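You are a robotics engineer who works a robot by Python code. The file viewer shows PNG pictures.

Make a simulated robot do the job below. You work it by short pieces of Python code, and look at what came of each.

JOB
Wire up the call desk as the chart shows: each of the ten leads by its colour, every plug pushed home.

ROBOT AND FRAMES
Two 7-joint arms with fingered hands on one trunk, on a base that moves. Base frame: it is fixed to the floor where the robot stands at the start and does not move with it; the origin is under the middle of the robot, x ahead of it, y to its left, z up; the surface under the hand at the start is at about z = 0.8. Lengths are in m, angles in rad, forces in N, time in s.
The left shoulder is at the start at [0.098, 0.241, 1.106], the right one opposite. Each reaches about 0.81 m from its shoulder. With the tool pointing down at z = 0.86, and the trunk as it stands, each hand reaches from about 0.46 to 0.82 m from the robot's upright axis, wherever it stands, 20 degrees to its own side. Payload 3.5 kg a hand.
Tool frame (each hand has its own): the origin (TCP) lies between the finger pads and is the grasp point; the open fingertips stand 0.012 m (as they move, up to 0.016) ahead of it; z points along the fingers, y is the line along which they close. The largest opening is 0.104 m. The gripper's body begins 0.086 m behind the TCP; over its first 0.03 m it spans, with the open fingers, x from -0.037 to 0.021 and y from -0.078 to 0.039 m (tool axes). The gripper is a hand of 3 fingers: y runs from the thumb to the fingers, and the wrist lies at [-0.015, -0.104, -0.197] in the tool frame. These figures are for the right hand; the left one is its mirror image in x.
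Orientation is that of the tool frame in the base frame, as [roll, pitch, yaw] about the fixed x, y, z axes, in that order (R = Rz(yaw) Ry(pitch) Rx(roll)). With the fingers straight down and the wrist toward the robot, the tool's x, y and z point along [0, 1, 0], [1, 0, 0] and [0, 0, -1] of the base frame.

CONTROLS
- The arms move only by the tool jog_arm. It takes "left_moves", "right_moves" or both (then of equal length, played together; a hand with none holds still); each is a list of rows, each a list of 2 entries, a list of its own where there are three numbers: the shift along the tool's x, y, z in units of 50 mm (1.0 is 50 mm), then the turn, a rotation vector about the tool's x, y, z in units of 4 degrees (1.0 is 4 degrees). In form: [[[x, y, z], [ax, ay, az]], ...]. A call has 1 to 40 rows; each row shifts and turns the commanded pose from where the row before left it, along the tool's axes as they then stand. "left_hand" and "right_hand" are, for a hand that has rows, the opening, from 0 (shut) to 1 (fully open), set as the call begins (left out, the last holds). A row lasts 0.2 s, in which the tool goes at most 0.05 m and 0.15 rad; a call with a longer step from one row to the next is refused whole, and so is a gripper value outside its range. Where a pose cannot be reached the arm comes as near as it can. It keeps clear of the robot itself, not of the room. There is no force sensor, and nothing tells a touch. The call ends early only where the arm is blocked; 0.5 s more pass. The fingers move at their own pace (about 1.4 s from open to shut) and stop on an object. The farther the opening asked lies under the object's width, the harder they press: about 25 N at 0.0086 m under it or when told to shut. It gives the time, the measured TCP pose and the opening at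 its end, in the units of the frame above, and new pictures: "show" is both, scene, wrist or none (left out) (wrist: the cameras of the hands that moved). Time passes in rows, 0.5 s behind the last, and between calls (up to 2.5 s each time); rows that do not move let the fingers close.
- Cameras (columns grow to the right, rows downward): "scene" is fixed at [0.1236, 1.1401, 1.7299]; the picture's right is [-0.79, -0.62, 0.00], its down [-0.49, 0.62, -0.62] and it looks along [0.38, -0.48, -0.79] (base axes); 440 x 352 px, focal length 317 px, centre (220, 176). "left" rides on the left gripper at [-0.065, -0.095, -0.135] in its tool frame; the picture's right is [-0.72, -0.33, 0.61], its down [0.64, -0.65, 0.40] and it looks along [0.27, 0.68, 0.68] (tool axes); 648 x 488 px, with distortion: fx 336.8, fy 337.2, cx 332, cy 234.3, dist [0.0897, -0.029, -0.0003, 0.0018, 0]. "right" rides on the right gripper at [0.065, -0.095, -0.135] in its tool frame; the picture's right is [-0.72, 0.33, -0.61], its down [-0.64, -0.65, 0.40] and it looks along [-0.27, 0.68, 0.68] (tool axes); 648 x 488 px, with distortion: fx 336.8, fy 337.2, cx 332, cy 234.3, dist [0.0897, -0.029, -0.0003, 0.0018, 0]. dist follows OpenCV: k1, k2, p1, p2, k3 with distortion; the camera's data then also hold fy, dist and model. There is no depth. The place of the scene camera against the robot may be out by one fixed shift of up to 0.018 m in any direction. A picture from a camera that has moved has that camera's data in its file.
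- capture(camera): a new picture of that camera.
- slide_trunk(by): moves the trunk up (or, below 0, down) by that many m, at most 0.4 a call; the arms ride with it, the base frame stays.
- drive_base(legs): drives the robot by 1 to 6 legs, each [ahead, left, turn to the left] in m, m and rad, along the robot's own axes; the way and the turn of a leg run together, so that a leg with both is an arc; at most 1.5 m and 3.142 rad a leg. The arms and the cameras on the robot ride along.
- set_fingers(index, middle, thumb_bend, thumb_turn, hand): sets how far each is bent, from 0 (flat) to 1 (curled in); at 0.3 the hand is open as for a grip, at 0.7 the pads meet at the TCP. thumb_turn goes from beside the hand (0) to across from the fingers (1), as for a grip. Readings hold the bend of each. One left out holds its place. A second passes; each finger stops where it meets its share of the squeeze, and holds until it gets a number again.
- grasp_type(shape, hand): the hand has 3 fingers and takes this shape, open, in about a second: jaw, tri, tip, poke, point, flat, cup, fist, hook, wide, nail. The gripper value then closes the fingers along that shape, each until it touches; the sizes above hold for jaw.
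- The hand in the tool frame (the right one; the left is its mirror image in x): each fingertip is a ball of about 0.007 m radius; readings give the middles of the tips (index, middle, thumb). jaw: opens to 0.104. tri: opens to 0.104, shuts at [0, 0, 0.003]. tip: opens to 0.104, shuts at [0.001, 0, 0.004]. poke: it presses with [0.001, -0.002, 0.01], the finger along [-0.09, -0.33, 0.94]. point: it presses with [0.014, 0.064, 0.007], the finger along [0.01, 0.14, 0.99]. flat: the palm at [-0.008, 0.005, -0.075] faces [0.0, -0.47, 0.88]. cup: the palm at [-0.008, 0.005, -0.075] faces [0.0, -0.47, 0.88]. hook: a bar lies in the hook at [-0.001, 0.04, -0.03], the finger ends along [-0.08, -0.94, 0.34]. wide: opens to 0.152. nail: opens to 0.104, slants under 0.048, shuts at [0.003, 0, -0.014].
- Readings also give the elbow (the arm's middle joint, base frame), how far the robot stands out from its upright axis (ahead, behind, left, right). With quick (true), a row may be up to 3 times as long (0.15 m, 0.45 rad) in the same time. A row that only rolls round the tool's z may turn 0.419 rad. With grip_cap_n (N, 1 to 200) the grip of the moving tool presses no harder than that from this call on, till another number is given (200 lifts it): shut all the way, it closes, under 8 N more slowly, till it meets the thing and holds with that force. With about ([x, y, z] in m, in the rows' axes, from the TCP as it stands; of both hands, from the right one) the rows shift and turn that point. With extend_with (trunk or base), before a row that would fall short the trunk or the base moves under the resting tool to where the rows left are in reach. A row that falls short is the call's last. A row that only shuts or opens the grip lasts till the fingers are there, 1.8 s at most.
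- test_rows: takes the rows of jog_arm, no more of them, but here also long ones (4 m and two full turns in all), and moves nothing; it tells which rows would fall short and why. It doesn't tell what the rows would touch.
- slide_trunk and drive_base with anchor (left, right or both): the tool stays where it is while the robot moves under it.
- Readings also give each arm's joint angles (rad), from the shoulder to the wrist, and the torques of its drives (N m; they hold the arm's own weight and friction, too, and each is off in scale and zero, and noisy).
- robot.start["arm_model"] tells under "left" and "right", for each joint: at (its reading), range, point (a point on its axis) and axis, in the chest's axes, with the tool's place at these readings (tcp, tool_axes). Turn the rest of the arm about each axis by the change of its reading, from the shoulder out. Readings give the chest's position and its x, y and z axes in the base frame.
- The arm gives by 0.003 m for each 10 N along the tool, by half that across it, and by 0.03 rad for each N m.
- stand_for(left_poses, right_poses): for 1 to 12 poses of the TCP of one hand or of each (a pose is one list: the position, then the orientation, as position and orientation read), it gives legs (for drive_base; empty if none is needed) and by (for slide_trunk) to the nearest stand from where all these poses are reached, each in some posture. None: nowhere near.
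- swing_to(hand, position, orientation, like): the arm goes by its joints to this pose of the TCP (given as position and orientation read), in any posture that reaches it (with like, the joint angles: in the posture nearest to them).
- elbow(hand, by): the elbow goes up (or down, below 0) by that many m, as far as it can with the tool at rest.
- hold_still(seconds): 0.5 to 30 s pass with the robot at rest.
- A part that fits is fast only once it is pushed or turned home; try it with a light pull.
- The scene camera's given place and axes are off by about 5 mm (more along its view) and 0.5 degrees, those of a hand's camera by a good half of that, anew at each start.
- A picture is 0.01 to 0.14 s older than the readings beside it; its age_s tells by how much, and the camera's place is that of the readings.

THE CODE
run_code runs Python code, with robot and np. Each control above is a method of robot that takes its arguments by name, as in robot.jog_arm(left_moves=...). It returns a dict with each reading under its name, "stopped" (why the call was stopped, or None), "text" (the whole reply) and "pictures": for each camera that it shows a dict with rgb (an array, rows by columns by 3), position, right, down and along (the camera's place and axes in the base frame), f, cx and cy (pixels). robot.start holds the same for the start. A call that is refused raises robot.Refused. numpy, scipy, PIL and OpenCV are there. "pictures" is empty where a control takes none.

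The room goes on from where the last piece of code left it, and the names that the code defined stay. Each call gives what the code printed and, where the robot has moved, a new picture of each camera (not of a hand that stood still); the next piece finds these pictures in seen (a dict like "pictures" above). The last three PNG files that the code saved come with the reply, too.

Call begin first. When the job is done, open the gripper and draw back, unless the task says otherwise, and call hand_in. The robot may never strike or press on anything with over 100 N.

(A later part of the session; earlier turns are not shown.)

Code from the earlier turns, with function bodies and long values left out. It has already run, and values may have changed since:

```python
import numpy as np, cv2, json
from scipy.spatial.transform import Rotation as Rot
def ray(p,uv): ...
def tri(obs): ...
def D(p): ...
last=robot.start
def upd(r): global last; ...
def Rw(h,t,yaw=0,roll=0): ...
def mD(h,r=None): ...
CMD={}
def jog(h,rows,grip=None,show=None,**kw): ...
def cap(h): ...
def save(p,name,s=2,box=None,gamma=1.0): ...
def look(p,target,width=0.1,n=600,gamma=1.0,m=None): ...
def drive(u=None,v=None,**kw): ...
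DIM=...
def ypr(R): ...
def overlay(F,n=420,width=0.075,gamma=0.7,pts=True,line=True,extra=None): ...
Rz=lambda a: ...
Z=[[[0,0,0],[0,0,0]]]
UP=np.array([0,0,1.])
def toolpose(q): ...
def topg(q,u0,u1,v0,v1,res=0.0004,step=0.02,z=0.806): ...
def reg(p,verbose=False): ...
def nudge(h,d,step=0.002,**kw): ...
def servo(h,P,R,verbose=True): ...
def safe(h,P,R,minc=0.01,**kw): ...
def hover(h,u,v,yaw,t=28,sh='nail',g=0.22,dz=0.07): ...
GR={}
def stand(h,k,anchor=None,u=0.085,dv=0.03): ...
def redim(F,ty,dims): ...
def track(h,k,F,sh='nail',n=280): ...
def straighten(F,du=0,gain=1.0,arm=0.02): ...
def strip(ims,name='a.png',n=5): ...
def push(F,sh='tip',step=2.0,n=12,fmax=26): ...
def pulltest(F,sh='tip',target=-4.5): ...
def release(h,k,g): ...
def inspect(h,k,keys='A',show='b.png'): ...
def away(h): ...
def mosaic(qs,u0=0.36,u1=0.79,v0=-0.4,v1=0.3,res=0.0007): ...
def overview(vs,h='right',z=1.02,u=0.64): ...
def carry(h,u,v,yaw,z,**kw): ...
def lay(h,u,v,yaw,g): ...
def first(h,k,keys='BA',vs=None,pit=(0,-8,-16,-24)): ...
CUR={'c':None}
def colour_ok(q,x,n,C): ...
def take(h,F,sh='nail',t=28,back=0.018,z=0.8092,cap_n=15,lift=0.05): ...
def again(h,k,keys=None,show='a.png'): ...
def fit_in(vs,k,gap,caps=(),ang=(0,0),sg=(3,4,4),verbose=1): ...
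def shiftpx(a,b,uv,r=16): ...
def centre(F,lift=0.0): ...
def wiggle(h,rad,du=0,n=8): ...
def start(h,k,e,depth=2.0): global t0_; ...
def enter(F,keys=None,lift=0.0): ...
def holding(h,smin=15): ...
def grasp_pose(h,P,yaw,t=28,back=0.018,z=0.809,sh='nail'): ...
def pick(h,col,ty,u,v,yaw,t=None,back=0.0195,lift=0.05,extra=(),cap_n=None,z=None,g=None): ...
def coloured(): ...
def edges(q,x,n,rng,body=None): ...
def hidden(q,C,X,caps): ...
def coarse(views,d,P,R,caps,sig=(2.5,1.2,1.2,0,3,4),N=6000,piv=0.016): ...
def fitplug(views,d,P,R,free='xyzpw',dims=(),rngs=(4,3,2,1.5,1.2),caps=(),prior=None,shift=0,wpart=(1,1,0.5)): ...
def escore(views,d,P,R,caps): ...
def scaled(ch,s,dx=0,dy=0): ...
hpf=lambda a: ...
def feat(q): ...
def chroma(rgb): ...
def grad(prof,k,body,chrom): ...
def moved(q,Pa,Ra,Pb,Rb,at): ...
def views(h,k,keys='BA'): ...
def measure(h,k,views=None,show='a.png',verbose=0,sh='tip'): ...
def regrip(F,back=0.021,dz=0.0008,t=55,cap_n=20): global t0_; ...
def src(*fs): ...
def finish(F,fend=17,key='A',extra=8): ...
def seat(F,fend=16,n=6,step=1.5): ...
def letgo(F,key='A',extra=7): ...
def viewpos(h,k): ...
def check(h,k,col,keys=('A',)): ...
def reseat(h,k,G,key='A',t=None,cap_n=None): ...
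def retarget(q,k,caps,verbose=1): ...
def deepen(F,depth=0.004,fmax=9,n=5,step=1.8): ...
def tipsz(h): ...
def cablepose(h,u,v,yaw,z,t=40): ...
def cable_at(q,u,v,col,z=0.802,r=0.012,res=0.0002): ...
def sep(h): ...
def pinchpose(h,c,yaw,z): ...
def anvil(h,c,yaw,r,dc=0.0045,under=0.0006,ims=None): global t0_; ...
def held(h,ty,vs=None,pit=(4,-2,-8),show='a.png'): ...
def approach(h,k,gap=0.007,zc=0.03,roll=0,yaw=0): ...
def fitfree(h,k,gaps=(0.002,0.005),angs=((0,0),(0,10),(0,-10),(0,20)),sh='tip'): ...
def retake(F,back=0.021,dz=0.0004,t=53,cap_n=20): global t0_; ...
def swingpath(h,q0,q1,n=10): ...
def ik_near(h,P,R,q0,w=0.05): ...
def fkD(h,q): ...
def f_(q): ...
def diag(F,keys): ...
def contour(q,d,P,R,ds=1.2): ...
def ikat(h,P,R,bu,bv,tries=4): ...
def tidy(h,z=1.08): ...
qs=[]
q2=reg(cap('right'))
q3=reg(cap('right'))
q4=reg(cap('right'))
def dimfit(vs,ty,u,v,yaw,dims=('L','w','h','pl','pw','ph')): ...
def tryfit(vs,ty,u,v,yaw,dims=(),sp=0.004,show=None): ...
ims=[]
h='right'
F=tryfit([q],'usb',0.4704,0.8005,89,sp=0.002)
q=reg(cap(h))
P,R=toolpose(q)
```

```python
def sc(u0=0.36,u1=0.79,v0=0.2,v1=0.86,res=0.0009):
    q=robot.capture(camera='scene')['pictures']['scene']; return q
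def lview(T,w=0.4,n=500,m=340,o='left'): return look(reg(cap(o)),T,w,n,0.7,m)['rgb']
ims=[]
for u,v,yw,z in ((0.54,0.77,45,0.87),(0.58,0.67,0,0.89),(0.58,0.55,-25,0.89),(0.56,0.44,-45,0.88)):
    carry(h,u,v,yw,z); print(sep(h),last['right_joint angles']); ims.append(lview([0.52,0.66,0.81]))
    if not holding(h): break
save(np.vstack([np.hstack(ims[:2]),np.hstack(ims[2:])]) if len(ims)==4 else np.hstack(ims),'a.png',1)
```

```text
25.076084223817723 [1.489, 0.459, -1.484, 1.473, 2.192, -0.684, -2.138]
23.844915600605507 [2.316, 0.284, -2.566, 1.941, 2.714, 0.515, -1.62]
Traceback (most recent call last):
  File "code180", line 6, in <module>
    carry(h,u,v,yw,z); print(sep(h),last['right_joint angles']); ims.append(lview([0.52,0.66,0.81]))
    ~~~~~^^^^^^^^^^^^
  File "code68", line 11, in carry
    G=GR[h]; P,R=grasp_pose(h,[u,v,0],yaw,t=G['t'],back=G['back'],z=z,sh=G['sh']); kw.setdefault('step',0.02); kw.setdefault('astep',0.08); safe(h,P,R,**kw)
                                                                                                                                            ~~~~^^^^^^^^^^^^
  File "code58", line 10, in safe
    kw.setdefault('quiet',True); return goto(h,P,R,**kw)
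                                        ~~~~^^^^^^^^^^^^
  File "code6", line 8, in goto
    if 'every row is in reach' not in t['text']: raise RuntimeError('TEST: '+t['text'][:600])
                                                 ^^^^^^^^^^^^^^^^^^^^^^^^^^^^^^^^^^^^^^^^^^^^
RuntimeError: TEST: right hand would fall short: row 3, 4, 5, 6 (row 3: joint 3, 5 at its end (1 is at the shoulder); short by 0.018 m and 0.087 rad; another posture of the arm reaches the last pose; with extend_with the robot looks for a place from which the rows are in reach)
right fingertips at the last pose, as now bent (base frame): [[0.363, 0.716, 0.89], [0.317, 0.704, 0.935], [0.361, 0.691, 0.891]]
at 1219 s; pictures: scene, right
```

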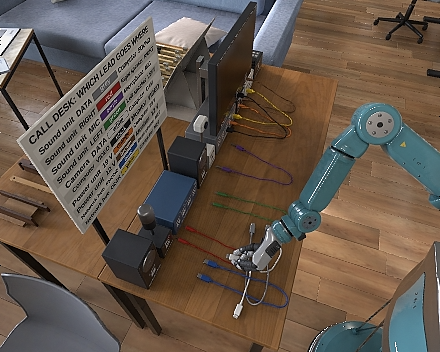

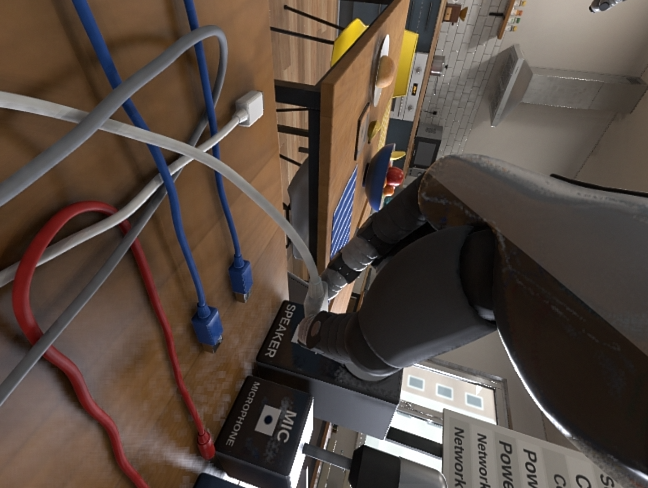

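```python
def Q(h): return np.array(last[h+'_joint angles'])
def elbz(h): return last[h+'_elbow'][2]
def lower(h,by=-0.08):
    c=CMD.get(h); upd(robot.elbow(hand=h,by=by)); CMD.pop(h,None)
def glide(h,P,R,seg=0.05,aseg=0.25,step=0.025,astep=0.12,zmax=1.10):
    p0,R0=mD(h); P=np.array(P,float); rv=Rot.from_matrix(R0.T@R).as_rotvec(); n=int(max(1,np.ceil(np.linalg.norm(P-p0)/seg),np.ceil(np.linalg.norm(rv)/aseg)))
    for s in np.linspace(0,1,n+1)[1:]:
        if (Q(h)[5]>-0.7 and elbz(h)>0.98) or elbz(h)>zmax+0.04: lower(h)
        safe(h,p0+(P-p0)*s,R0@Rot.from_rotvec(rv*s).as_matrix(),step=step,astep=astep)
def carry2(h,u,v,yaw,z,**kw):
    G=GR[h]; glide(h,*grasp_pose(h,[u,v,0],yaw,t=G['t'],back=G['back'],z=z,sh=G['sh']),**kw); print('sep %.1f'%sep(h),Q(h),'elbow z',elbz(h))
carry(h,0.555,0.735,30,0.877); print(Q(h),elbz(h))
if Q(h)[5]>-0.15: carry(h,0.545,0.76,42,0.872); print(Q(h),elbz(h))
lower(h,-0.12); print(Q(h),elbz(h),sep(h))
```

```text
[ 1.7    0.588 -1.768  1.703  2.101 -0.291 -1.792] 1.0762
[ 1.175  0.511 -1.061  1.693  1.513 -0.757 -1.585] 0.9606 26.211829390563338
at 1223 s; pictures: scene, right
```

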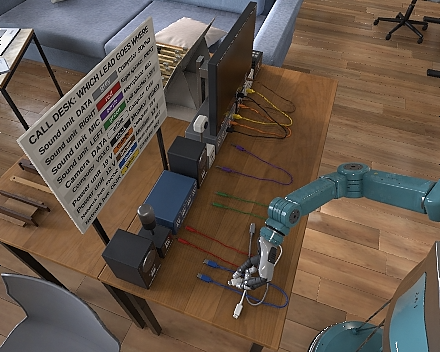

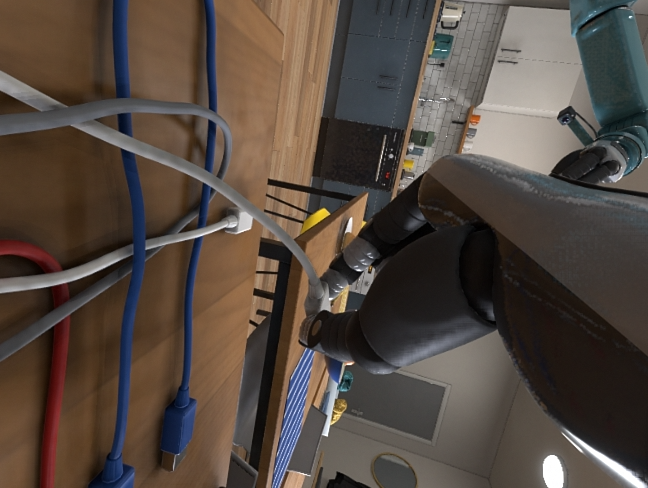

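```python
ims=[]
for u,v,yw,z in ((0.59,0.66,0,0.88),(0.60,0.55,-25,0.88),(0.58,0.45,-45,0.87),(0.55,0.36,-60,0.86)):
    carry2(h,u,v,yw,z); ims.append(lview([0.52,0.64,0.81]))
    if not holding(h): break
save(np.vstack([np.hstack(ims[:2]),np.hstack(ims[2:])]) if len(ims)==4 else np.hstack(ims),'a.png',1)
```

```text
sep 25.0 [ 1.056  0.564 -0.963  1.901  0.724 -0.824 -0.757] elbow z 0.9411
sep 25.0 [ 0.89   0.621 -0.808  2.025  0.312 -1.045 -0.398] elbow z 0.9144
sep 25.0 [ 0.761  0.691 -0.695  2.11   0.093 -1.244 -0.188] elbow z 0.9095
sep 25.9 [ 0.634  0.796 -0.581  2.149  0.003 -1.34  -0.052] elbow z 0.9119
at 1234 s; pictures: scene, right, a.png
```

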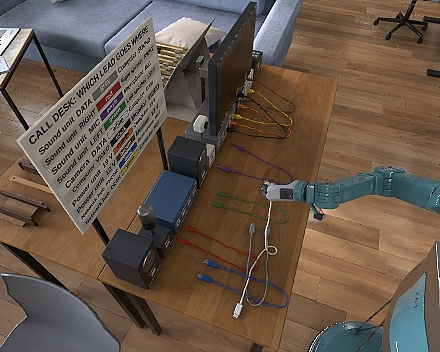

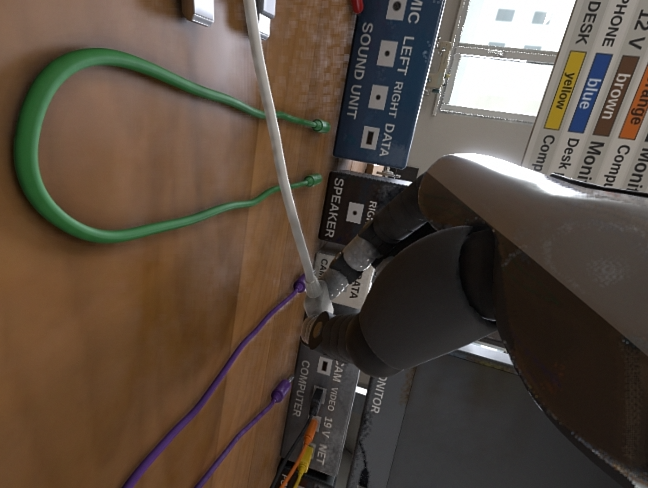

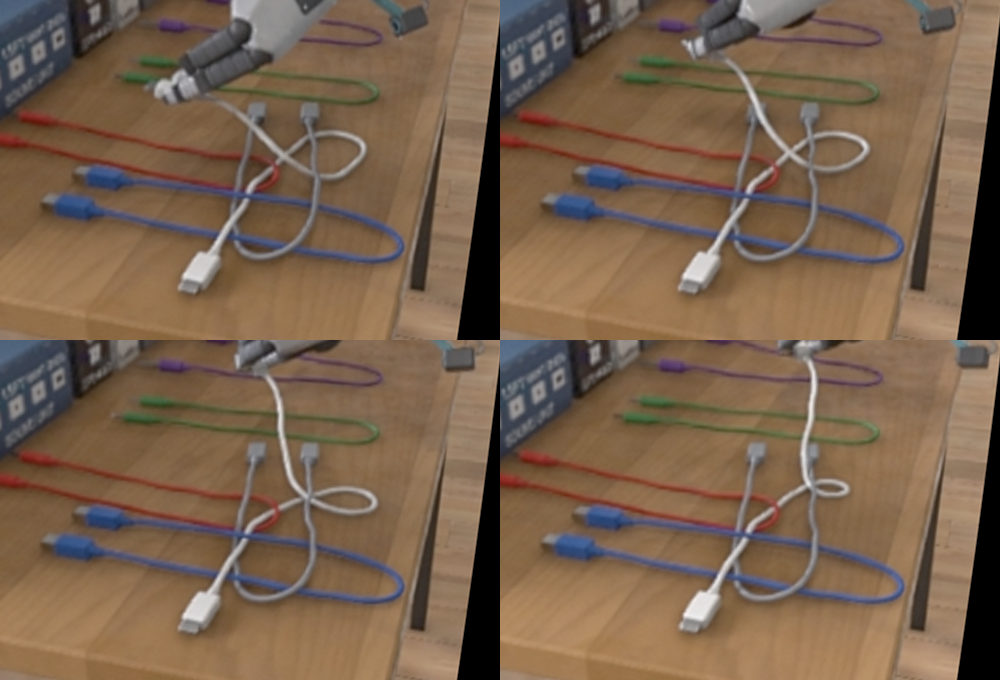

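```python
ims=[]
for u,v,yw,z in ((0.54,0.32,-65,0.86),(0.52,0.28,-70,0.855),(0.50,0.23,-75,0.85),(0.48,0.17,-80,0.845)):
    carry2(h,u,v,yw,z); ims.append(lview([0.52,0.64,0.81]))
    if not holding(h): break
save(np.vstack([np.hstack(ims[:2]),np.hstack(ims[2:])]) if len(ims)==4 else np.hstack(ims),'a.png',1)
```

```text
sep 25.9 [ 0.567  0.866 -0.511  2.147  0.    -1.318  0.007] elbow z 0.9229
sep 25.9 [ 0.494  0.955 -0.459  2.164  0.007 -1.335  0.086] elbow z 0.9348
sep 25.2 [ 0.372  1.065 -0.354  2.147  0.035 -1.285  0.175] elbow z 0.9586
sep 24.9 [ 0.188  1.204 -0.213  2.098  0.075 -1.19   0.295] elbow z 0.994
at 1241 s; pictures: scene, right, a.png
```

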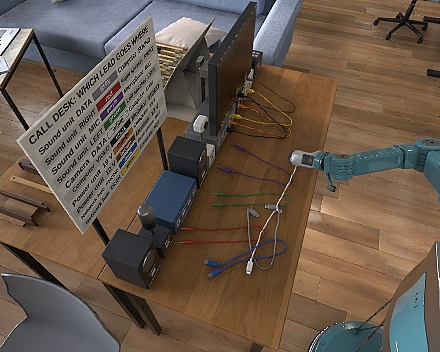

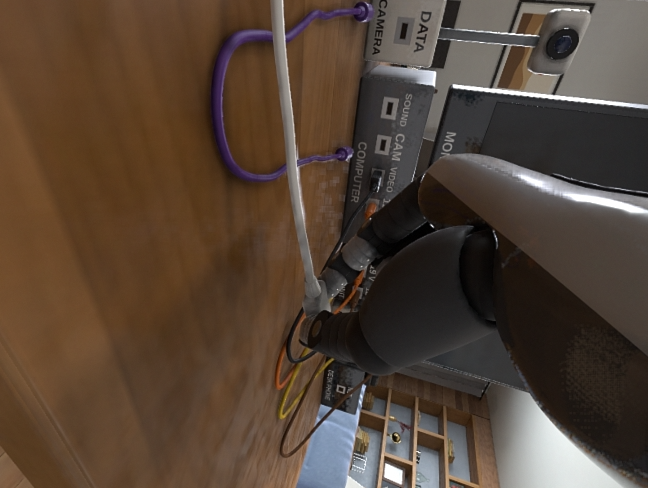

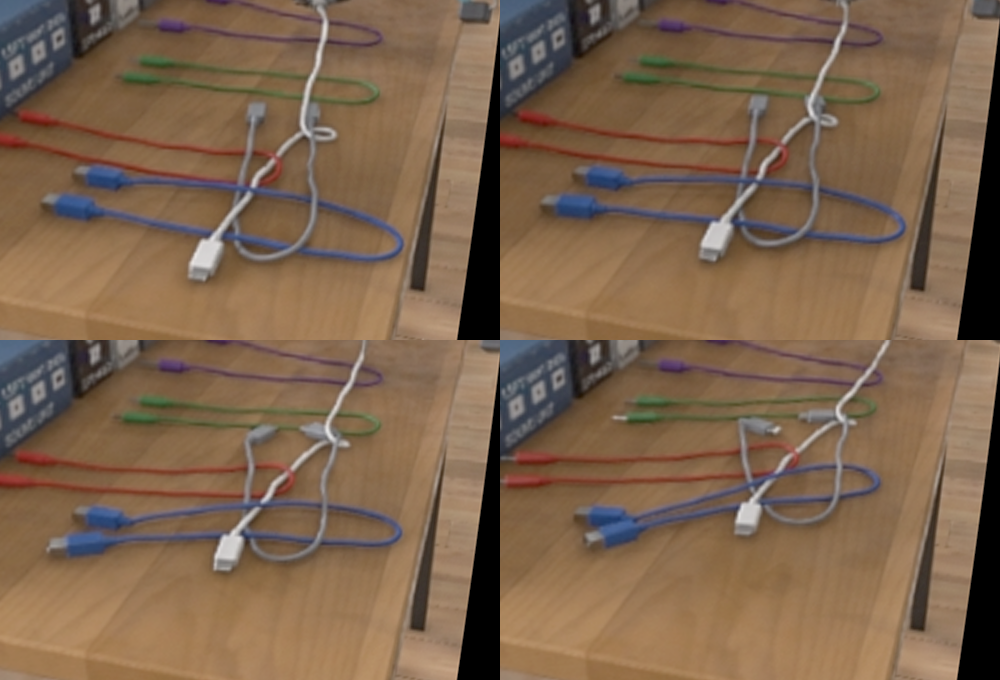

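```python
carry2(h,0.48,0.19,-80,0.84)
drive(-0.04,0.42,anchor='right'); tidy('left')
ql=[]
for P in ([0.55,0.62,0.95],[0.55,0.52,0.93]):
    glide('left',P,Rw('left',5,5)); ql.append(reg(cap('left')))
save(topg(ql[0],0.40,0.72,0.33,0.78,0.00035,z=0.805),'a.png',1); save(topg(ql[1],0.42,0.62,0.36,0.62,0.00022,z=0.805),'b.png',1)
```

```text
sep 24.9 [ 0.248  1.124 -0.278  2.126  0.005 -1.272  0.271] elbow z 0.969
base [-0.0417  0.4217  0.0003]
left q [1.588, 1.473, -0.944, 1.703, 2.248, -1.248, -1.747] elbow [0.1088 0.9604 1.1135]
at 1258 s; pictures: scene, right, left, a.png, b.png
```

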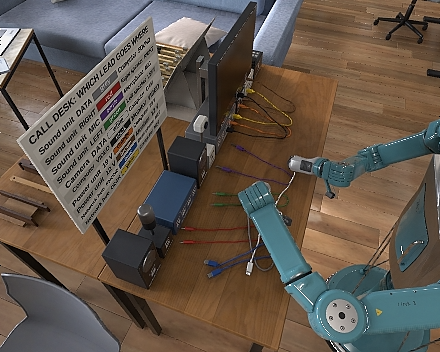

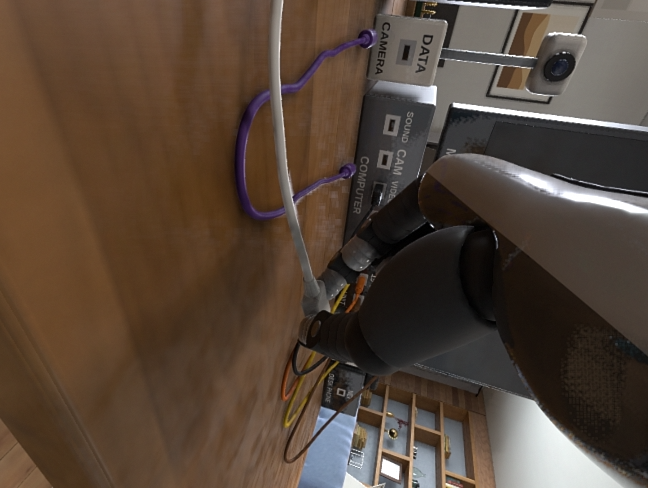

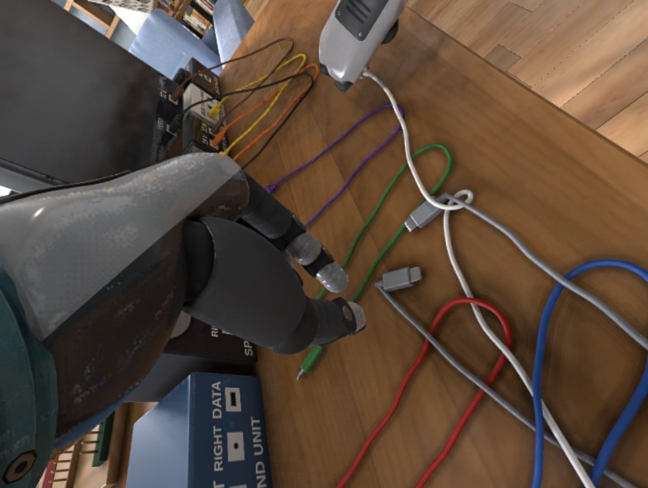

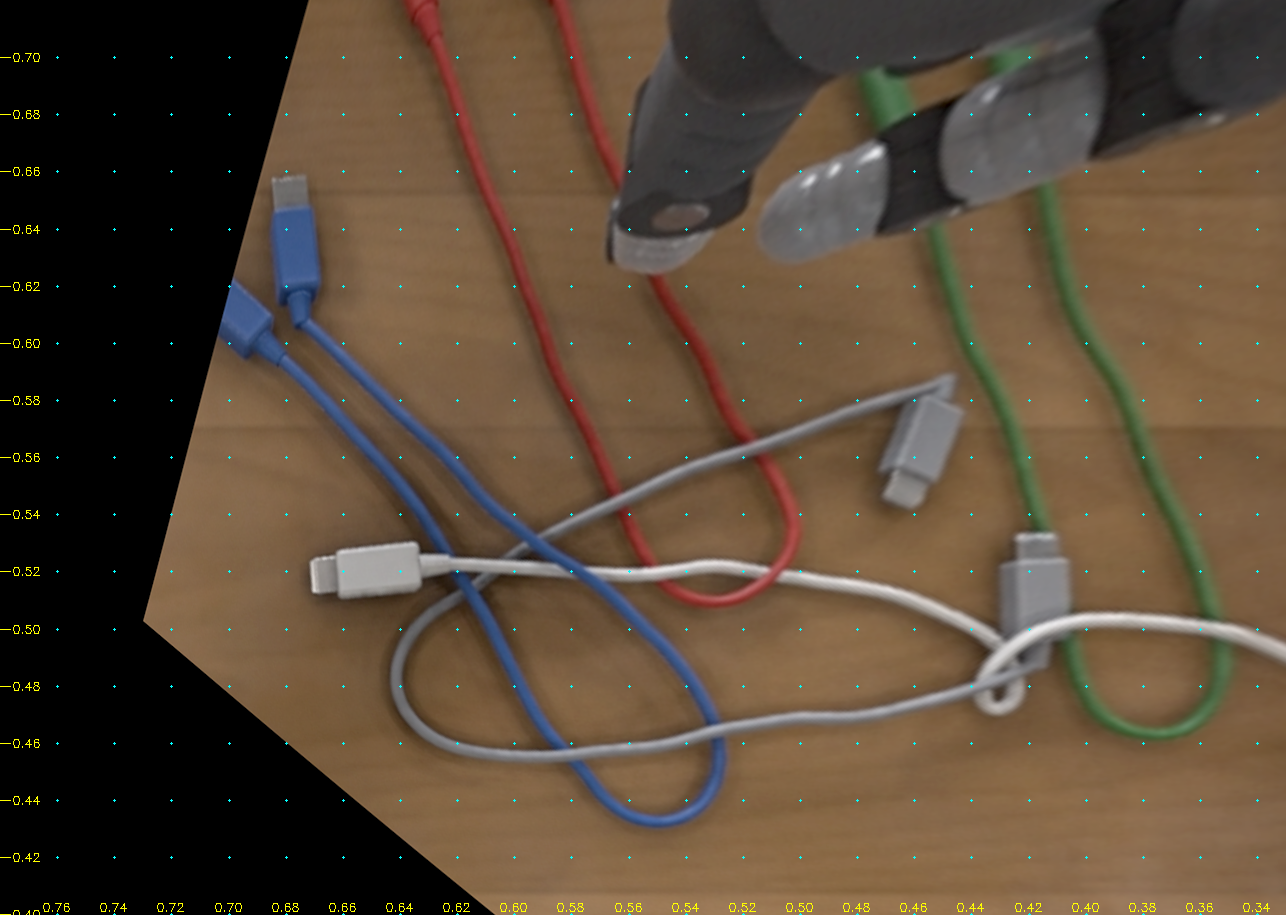

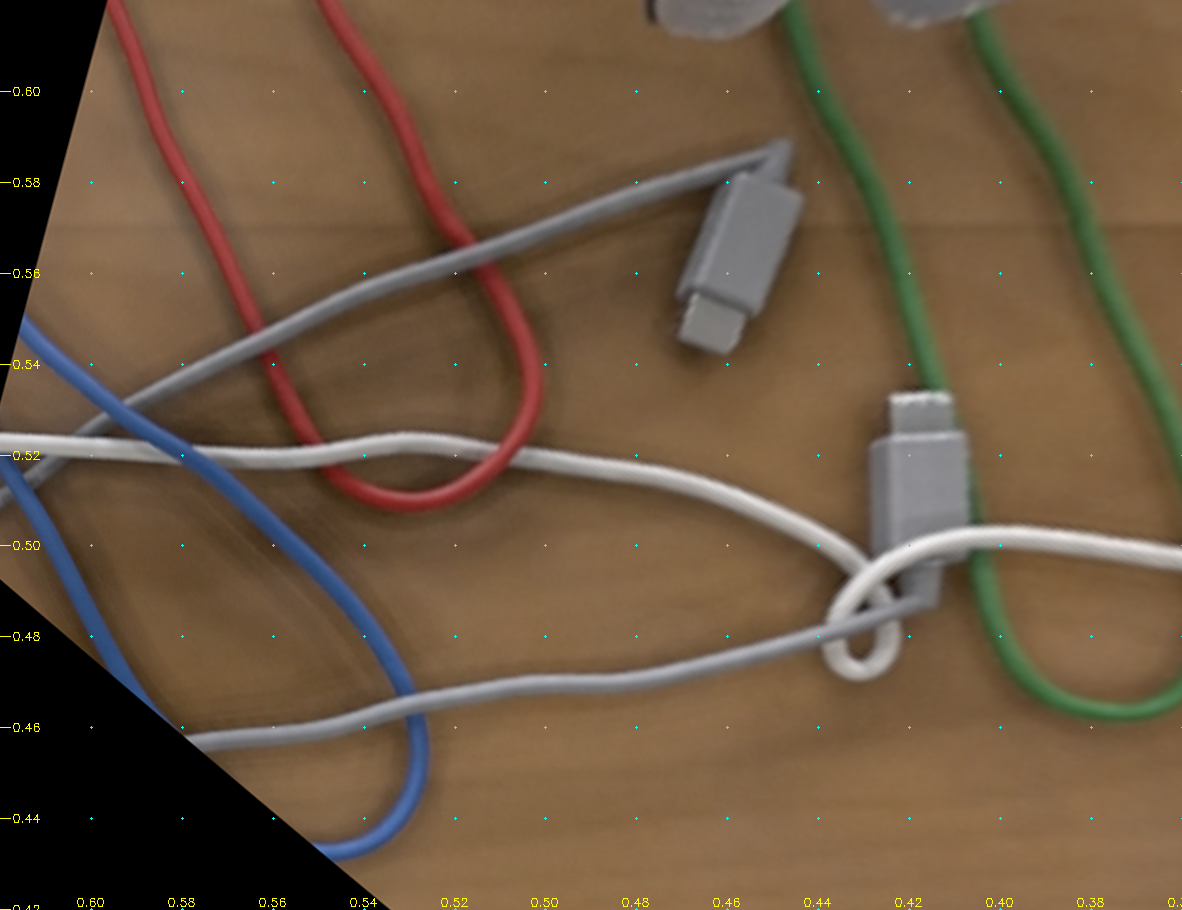

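```python
glide('left',[0.56,0.70,0.98],Rw('left',25,-15)); tidy(h,1.04)
ims=[]
for u,v,yw,z in ((0.56,0.27,-60,0.91),(0.60,0.31,-45,0.96),(0.62,0.31,-45,0.99),(0.63,0.31,-45,1.02)):
    carry2(h,u,v,yw,z); ims.append(lview([0.53,0.48,0.83],0.3))
    if not holding(h): break
save(np.vstack([np.hstack(ims[:2]),np.hstack(ims[2:])]) if len(ims)==4 else np.hstack(ims),'a.png',1)
```

```text
right q [0.899, 0.438, -1.1, 2.059, -0.346, -2.0, 0.311] elbow [0.2432 0.0792 0.8968]
sep 25.5 [ 1.108  0.333 -1.04   1.958 -0.106 -1.761  0.091] elbow z 0.9329
sep 25.5 [ 1.225  0.318 -0.969  1.901  0.112 -1.573 -0.099] elbow z 0.9639
sep 25.5 [ 1.297  0.286 -0.923  1.819  0.171 -1.564 -0.145] elbow z 0.9824
sep 25.5 [ 1.363  0.264 -0.894  1.772  0.208 -1.576 -0.187] elbow z 1.0007
at 1269 s; pictures: scene, right, left, a.png
```

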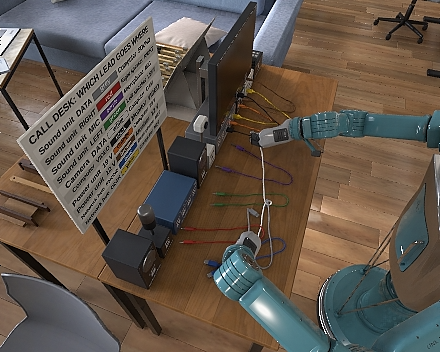

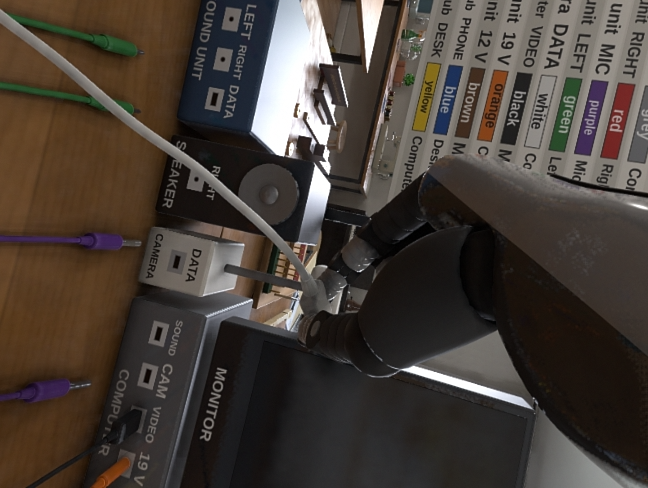

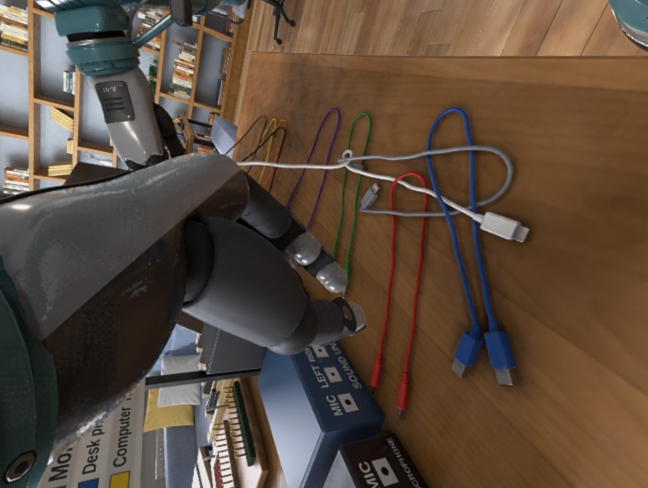

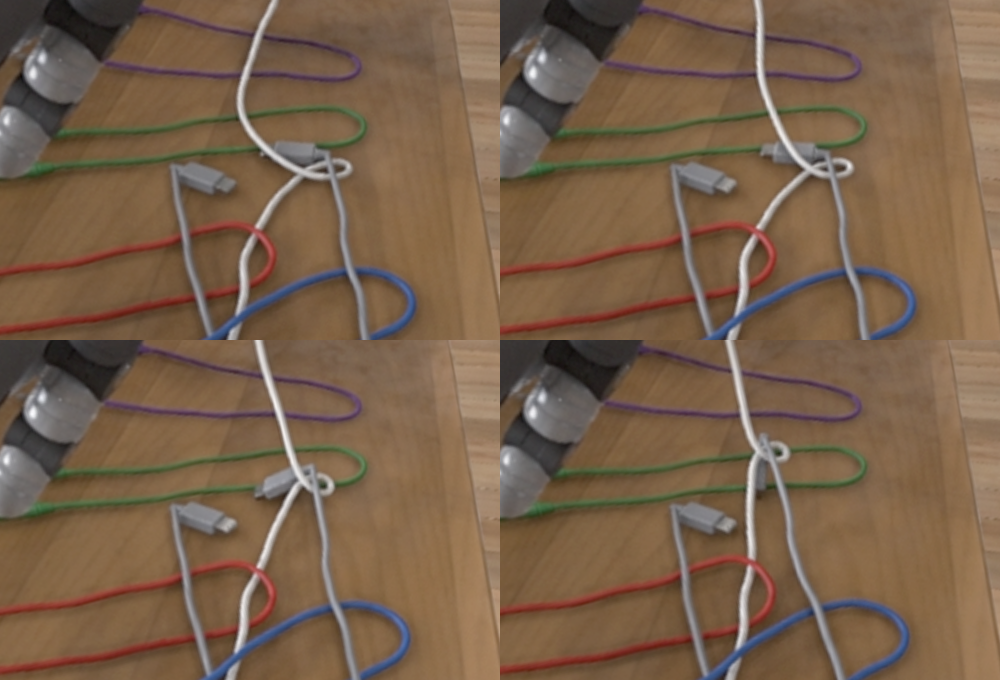

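```python
glide('left',[0.55,0.52,0.93],Rw('left',10,-5)); qa=reg(cap('left'))
glide('left',[0.60,0.50,0.92],Rw('left',50,-60)); qb=reg(cap('left'))
T=[0.50,0.45,0.825]; va,vb=look(qa,T,0.16,640,0.7),look(qb,T,0.16,640,0.7); save(np.hstack([va['rgb'],vb['rgb']]),'a.png',1); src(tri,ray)
```

```text
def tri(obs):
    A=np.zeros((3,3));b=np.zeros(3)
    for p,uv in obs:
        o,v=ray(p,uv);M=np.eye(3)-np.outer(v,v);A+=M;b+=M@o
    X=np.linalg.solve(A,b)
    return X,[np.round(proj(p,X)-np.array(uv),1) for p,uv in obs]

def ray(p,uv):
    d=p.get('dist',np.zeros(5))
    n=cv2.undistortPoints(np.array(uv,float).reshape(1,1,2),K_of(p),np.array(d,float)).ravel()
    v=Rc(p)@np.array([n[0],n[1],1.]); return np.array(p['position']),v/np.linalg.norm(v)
at 1281 s; pictures: scene, left, a.png
```

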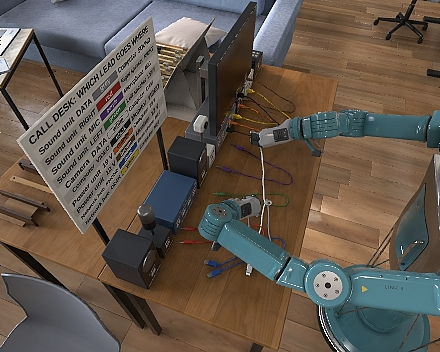

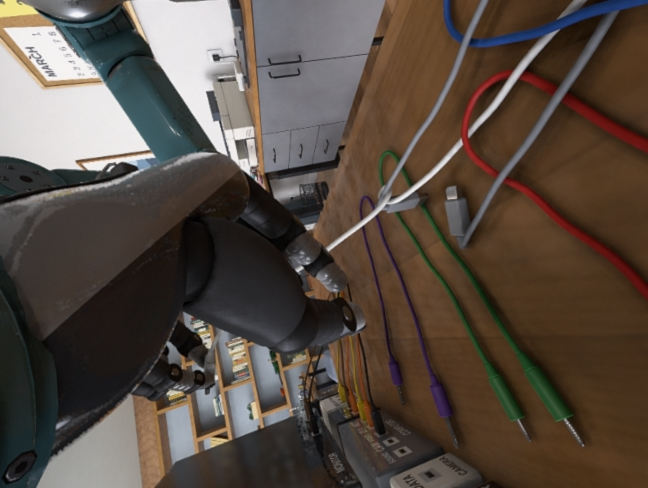

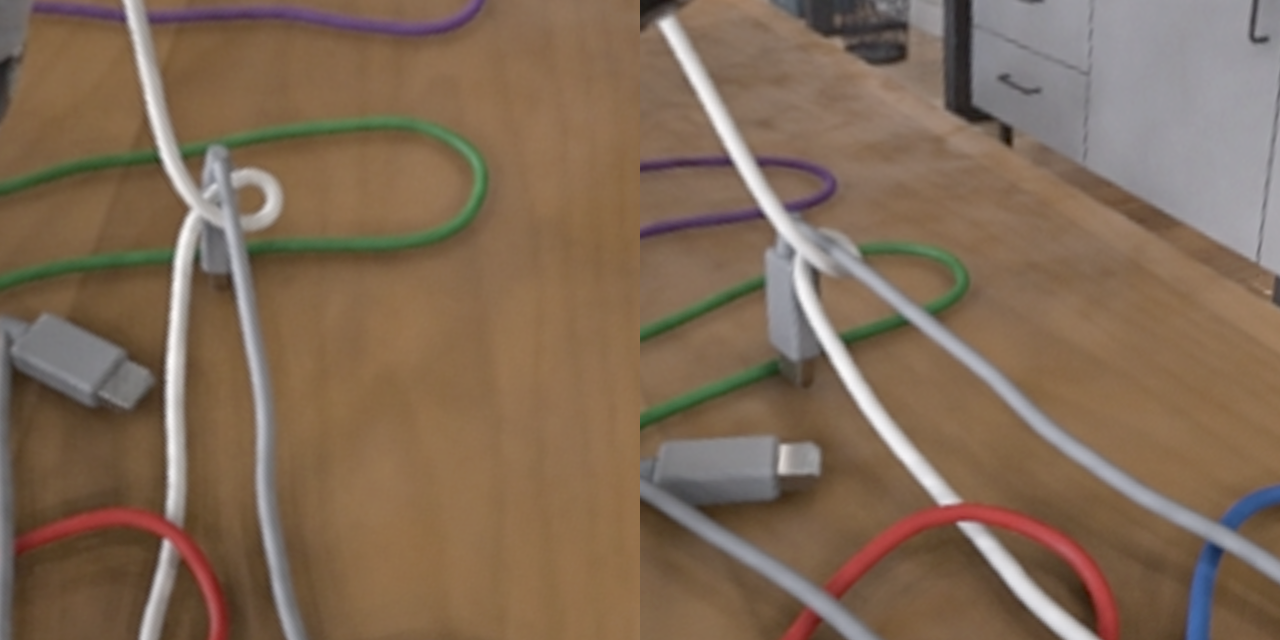

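```python
def online(va,pa,vb,poly):
    o,v=ray(va,pa); best=None
    for a,b in zip(poly[:-1],poly[1:]):
        for s in np.linspace(0,1,21):
            X,e=tri([(va,pa),(vb,np.array(a)*(1-s)+np.array(b)*s)]); e=np.abs(e).sum()
            if best is None or e<best[0]: best=(e,D(X))
    return best[1].round(4),best[0]
gb=[(190,248),(280,316),(360,385),(440,455),(520,500),(640,575)]; wb=[(165,270),(185,330),(240,415),(300,490),(380,580)]
for p in ((232,230),(247,310),(262,400),(266,490),(285,590)): print('grey',online(va,p,vb,gb))
for p in ((186,250),(176,400),(175,500)): print('white',online(va,p,vb,wb))
print(D(tri([(va,(218,150)),(vb,(160,220))])[0]),D(tri([(va,(221,285)),(vb,(163,382))])[0]))
```

```text
grey (array([0.5242, 0.4376, 0.8408]), np.float64(1.7000000000000002))
grey (array([0.5166, 0.4576, 0.835 ]), np.float64(1.1))
grey (array([0.5091, 0.4781, 0.8278]), np.float64(0.8999999999999999))
grey (array([0.5044, 0.499 , 0.8233]), np.float64(0.6))
grey (array([0.4963, 0.5199, 0.8185]), np.float64(2.7))
white (array([0.5352, 0.4422, 0.8364]), np.float64(1.4000000000000001))
white (array([0.5314, 0.4751, 0.818 ]), np.float64(3.0))
white (array([0.527 , 0.4978, 0.8101]), np.float64(0.8999999999999999))
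[0.5307 0.4186 0.8471] [0.533  0.4232 0.8015]
at 1281 s; pictures: none, as the robot has not moved
```

```python
L='left'; jog(L,Z,12/104)
P,R=grasp_pose(L,[0.506,0.490,0],-73,t=25,back=0,z=0.8228,sh='tip'); glide(L,P+UP*0.05,R); safe(L,P+UP*0.015,R,step=0.015); servo(L,P+UP*0.012,R); servo(L,P,R)
ims=[look(reg(cap(L)),[0.51,0.47,0.825],0.12,450,0.7)['rgb']]
jog(L,Z,0.0,grip_cap_n=8); print(sep(L))
nudge(L,[-25,0,12],step=0.008); ims.append(look(reg(cap(L)),[0.51,0.45,0.825],0.14,450,0.7)['rgb'])
nudge(L,[-25,5,5],step=0.008); ims.append(look(reg(cap(L)),[0.50,0.45,0.825],0.16,450,0.7)['rgb']); save(np.hstack(ims),'a.png',1)
```

```text
servo [ 0.5  0.6 -4.7]
servo [ -1.1  -1.4 -12. ]
13.548062592119951
at 1295 s; pictures: scene, left, a.png
```

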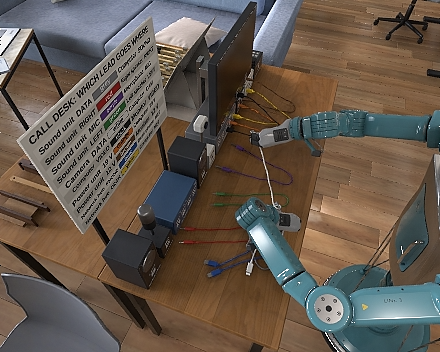

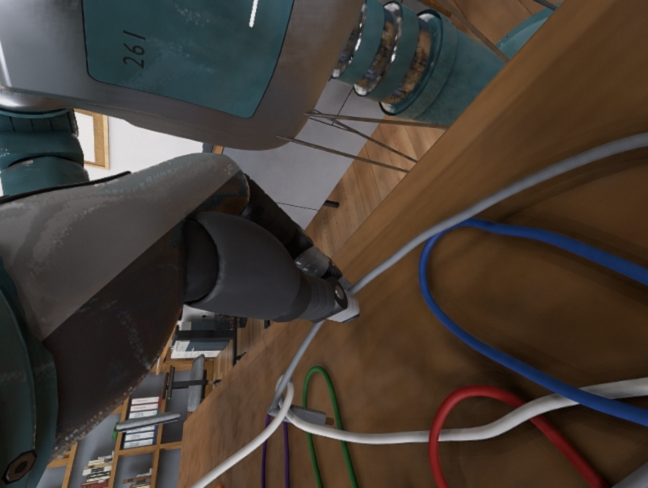

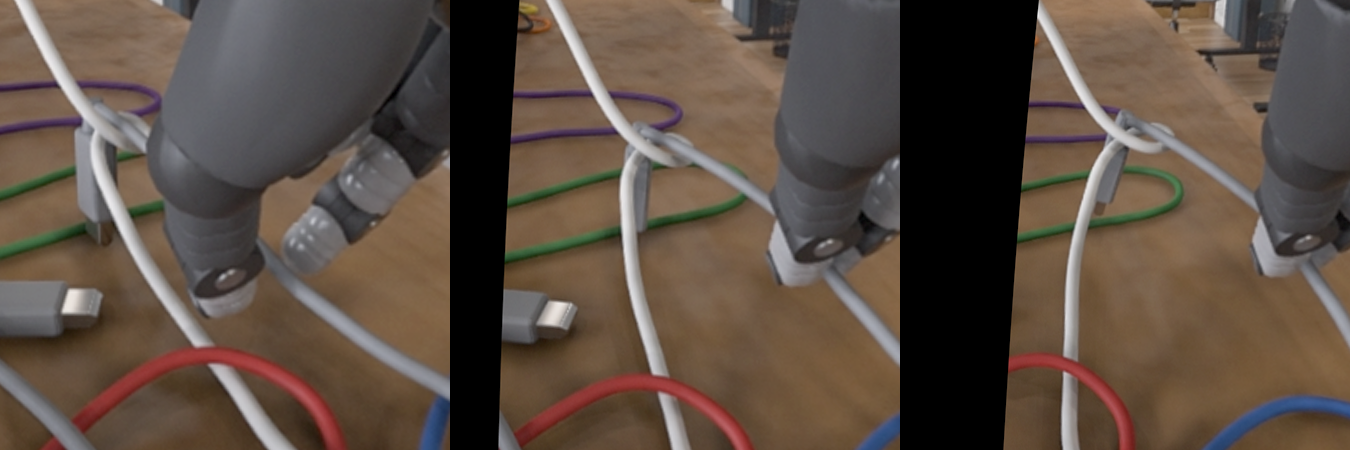

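```python
ims=[]
for d in ([5,-10,35],[0,-5,30],[-5,0,20]):
    nudge(L,d,step=0.01); ims.append(look(reg(cap(L)),[0.495,0.44,0.845],0.16,450,0.7)['rgb']); print(sep(L),sep(h))
save(np.hstack(ims),'a.png',1)
```

```text
8.974408058473829 25.466448515645055
8.974408058473829 25.466448515645055
8.974408058473829 25.466448515645055
at 1302 s; pictures: scene, left, a.png
```

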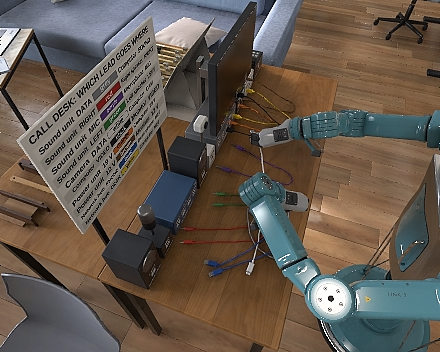

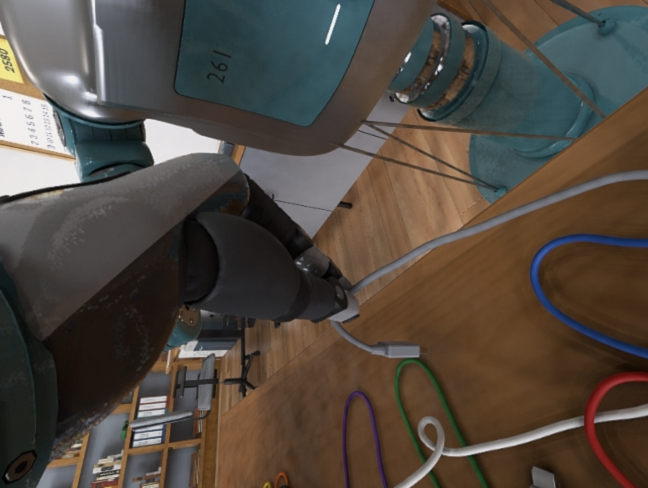

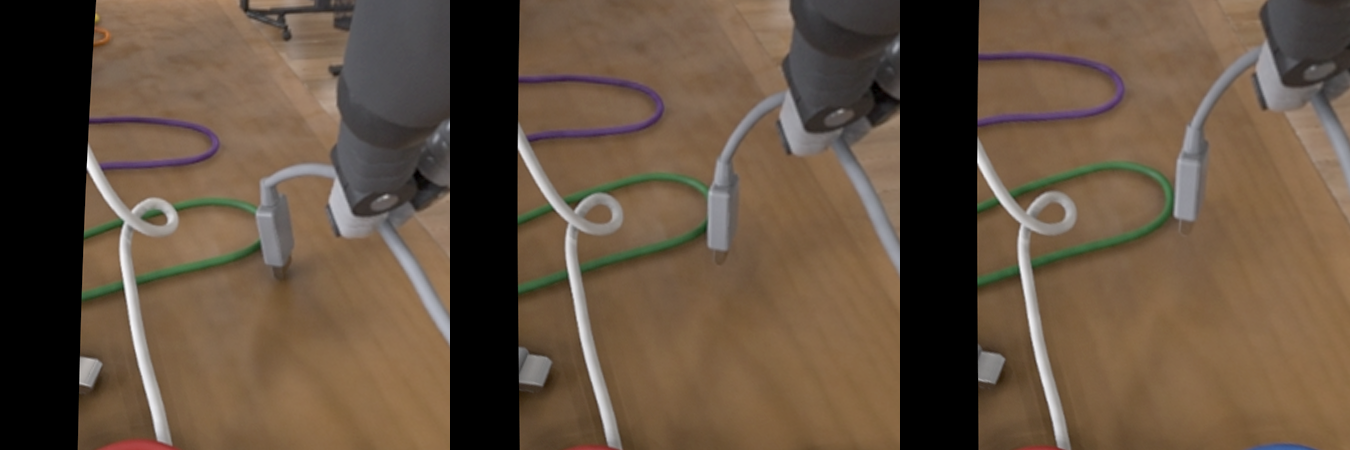

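```python
P,R=grasp_pose(L,[0.44,0.60,0],-25,t=10,back=0,z=0.97,sh='tip'); glide(L,P,R); print(sep(L))
ims=[lview([0.52,0.56,0.805],0.3)]
for u,v,yw,z in ((0.55,0.19,-70,0.87),(0.53,0.14,-80,0.85),(0.52,0.10,-80,0.845)):
    carry2(h,u,v,yw,z); ims.append(lview([0.52,0.56,0.805],0.3))
save(np.vstack([np.hstack(ims[:2]),np.hstack(ims[2:])]),'a.png',1)
```

```text
8.974408058473829
sep 26.1 [ 0.997  0.475 -1.002  1.967 -0.173 -1.74   0.18 ] elbow z 0.9208
sep 25.5 [ 0.937  0.552 -0.979  1.977 -0.208 -1.801  0.271] elbow z 0.9176
sep 25.5 [ 0.876  0.667 -0.937  2.033 -0.19  -1.751  0.288] elbow z 0.9186
at 1316 s; pictures: scene, right, left, a.png
```

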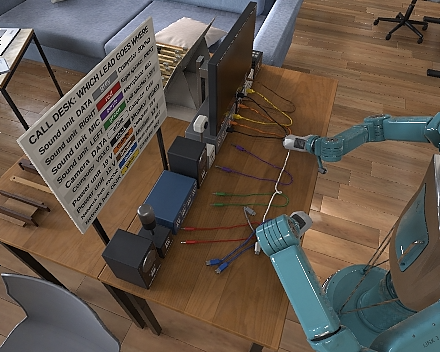

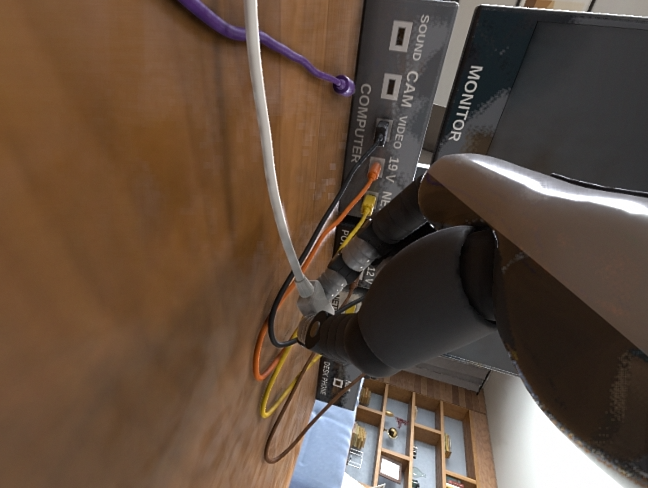

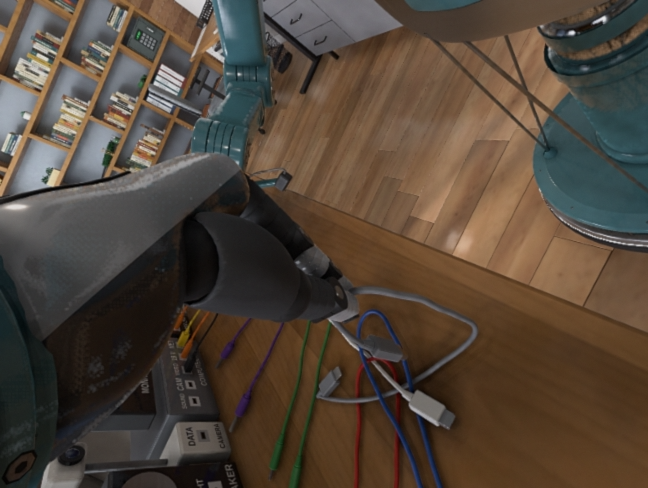

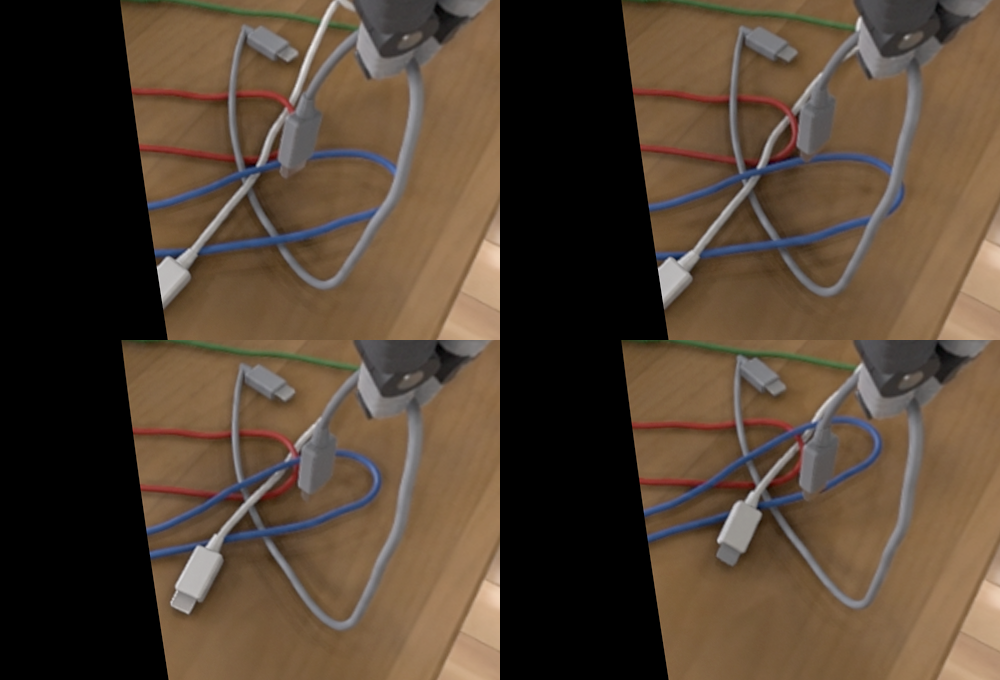

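```python
drive(-0.04,0.50,anchor='both')
for u,v,yw,z,t in ((0.47,0.70,-10,0.96,15),(0.55,0.765,0,0.905,20),(0.53,0.77,0,0.87,20),(0.50,0.775,0,0.835,20),(0.48,0.775,0,0.817,20)):
    P,R=grasp_pose(L,[u,v,0],yw,t=t,back=0,z=z,sh='tip'); glide(L,P,R)
jog(L,Z,20/104); nudge(L,[0,0,60],step=0.015)
glide(L,[0.58,0.74,1.0],Rw(L,5,5)); qa=reg(cap(L)); glide(L,[0.57,0.56,0.93],Rw(L,5,5)); qb=reg(cap(L))
save(topg(qa,0.38,0.78,0.40,0.86,0.0005,z=0.805),'a.png',1); save(topg(qb,0.42,0.64,0.40,0.66,0.00025,z=0.805),'b.png',1)
```

```text
base [-0.0373  0.5     0.0043]
at 1338 s; pictures: scene, left, a.png, b.png
```

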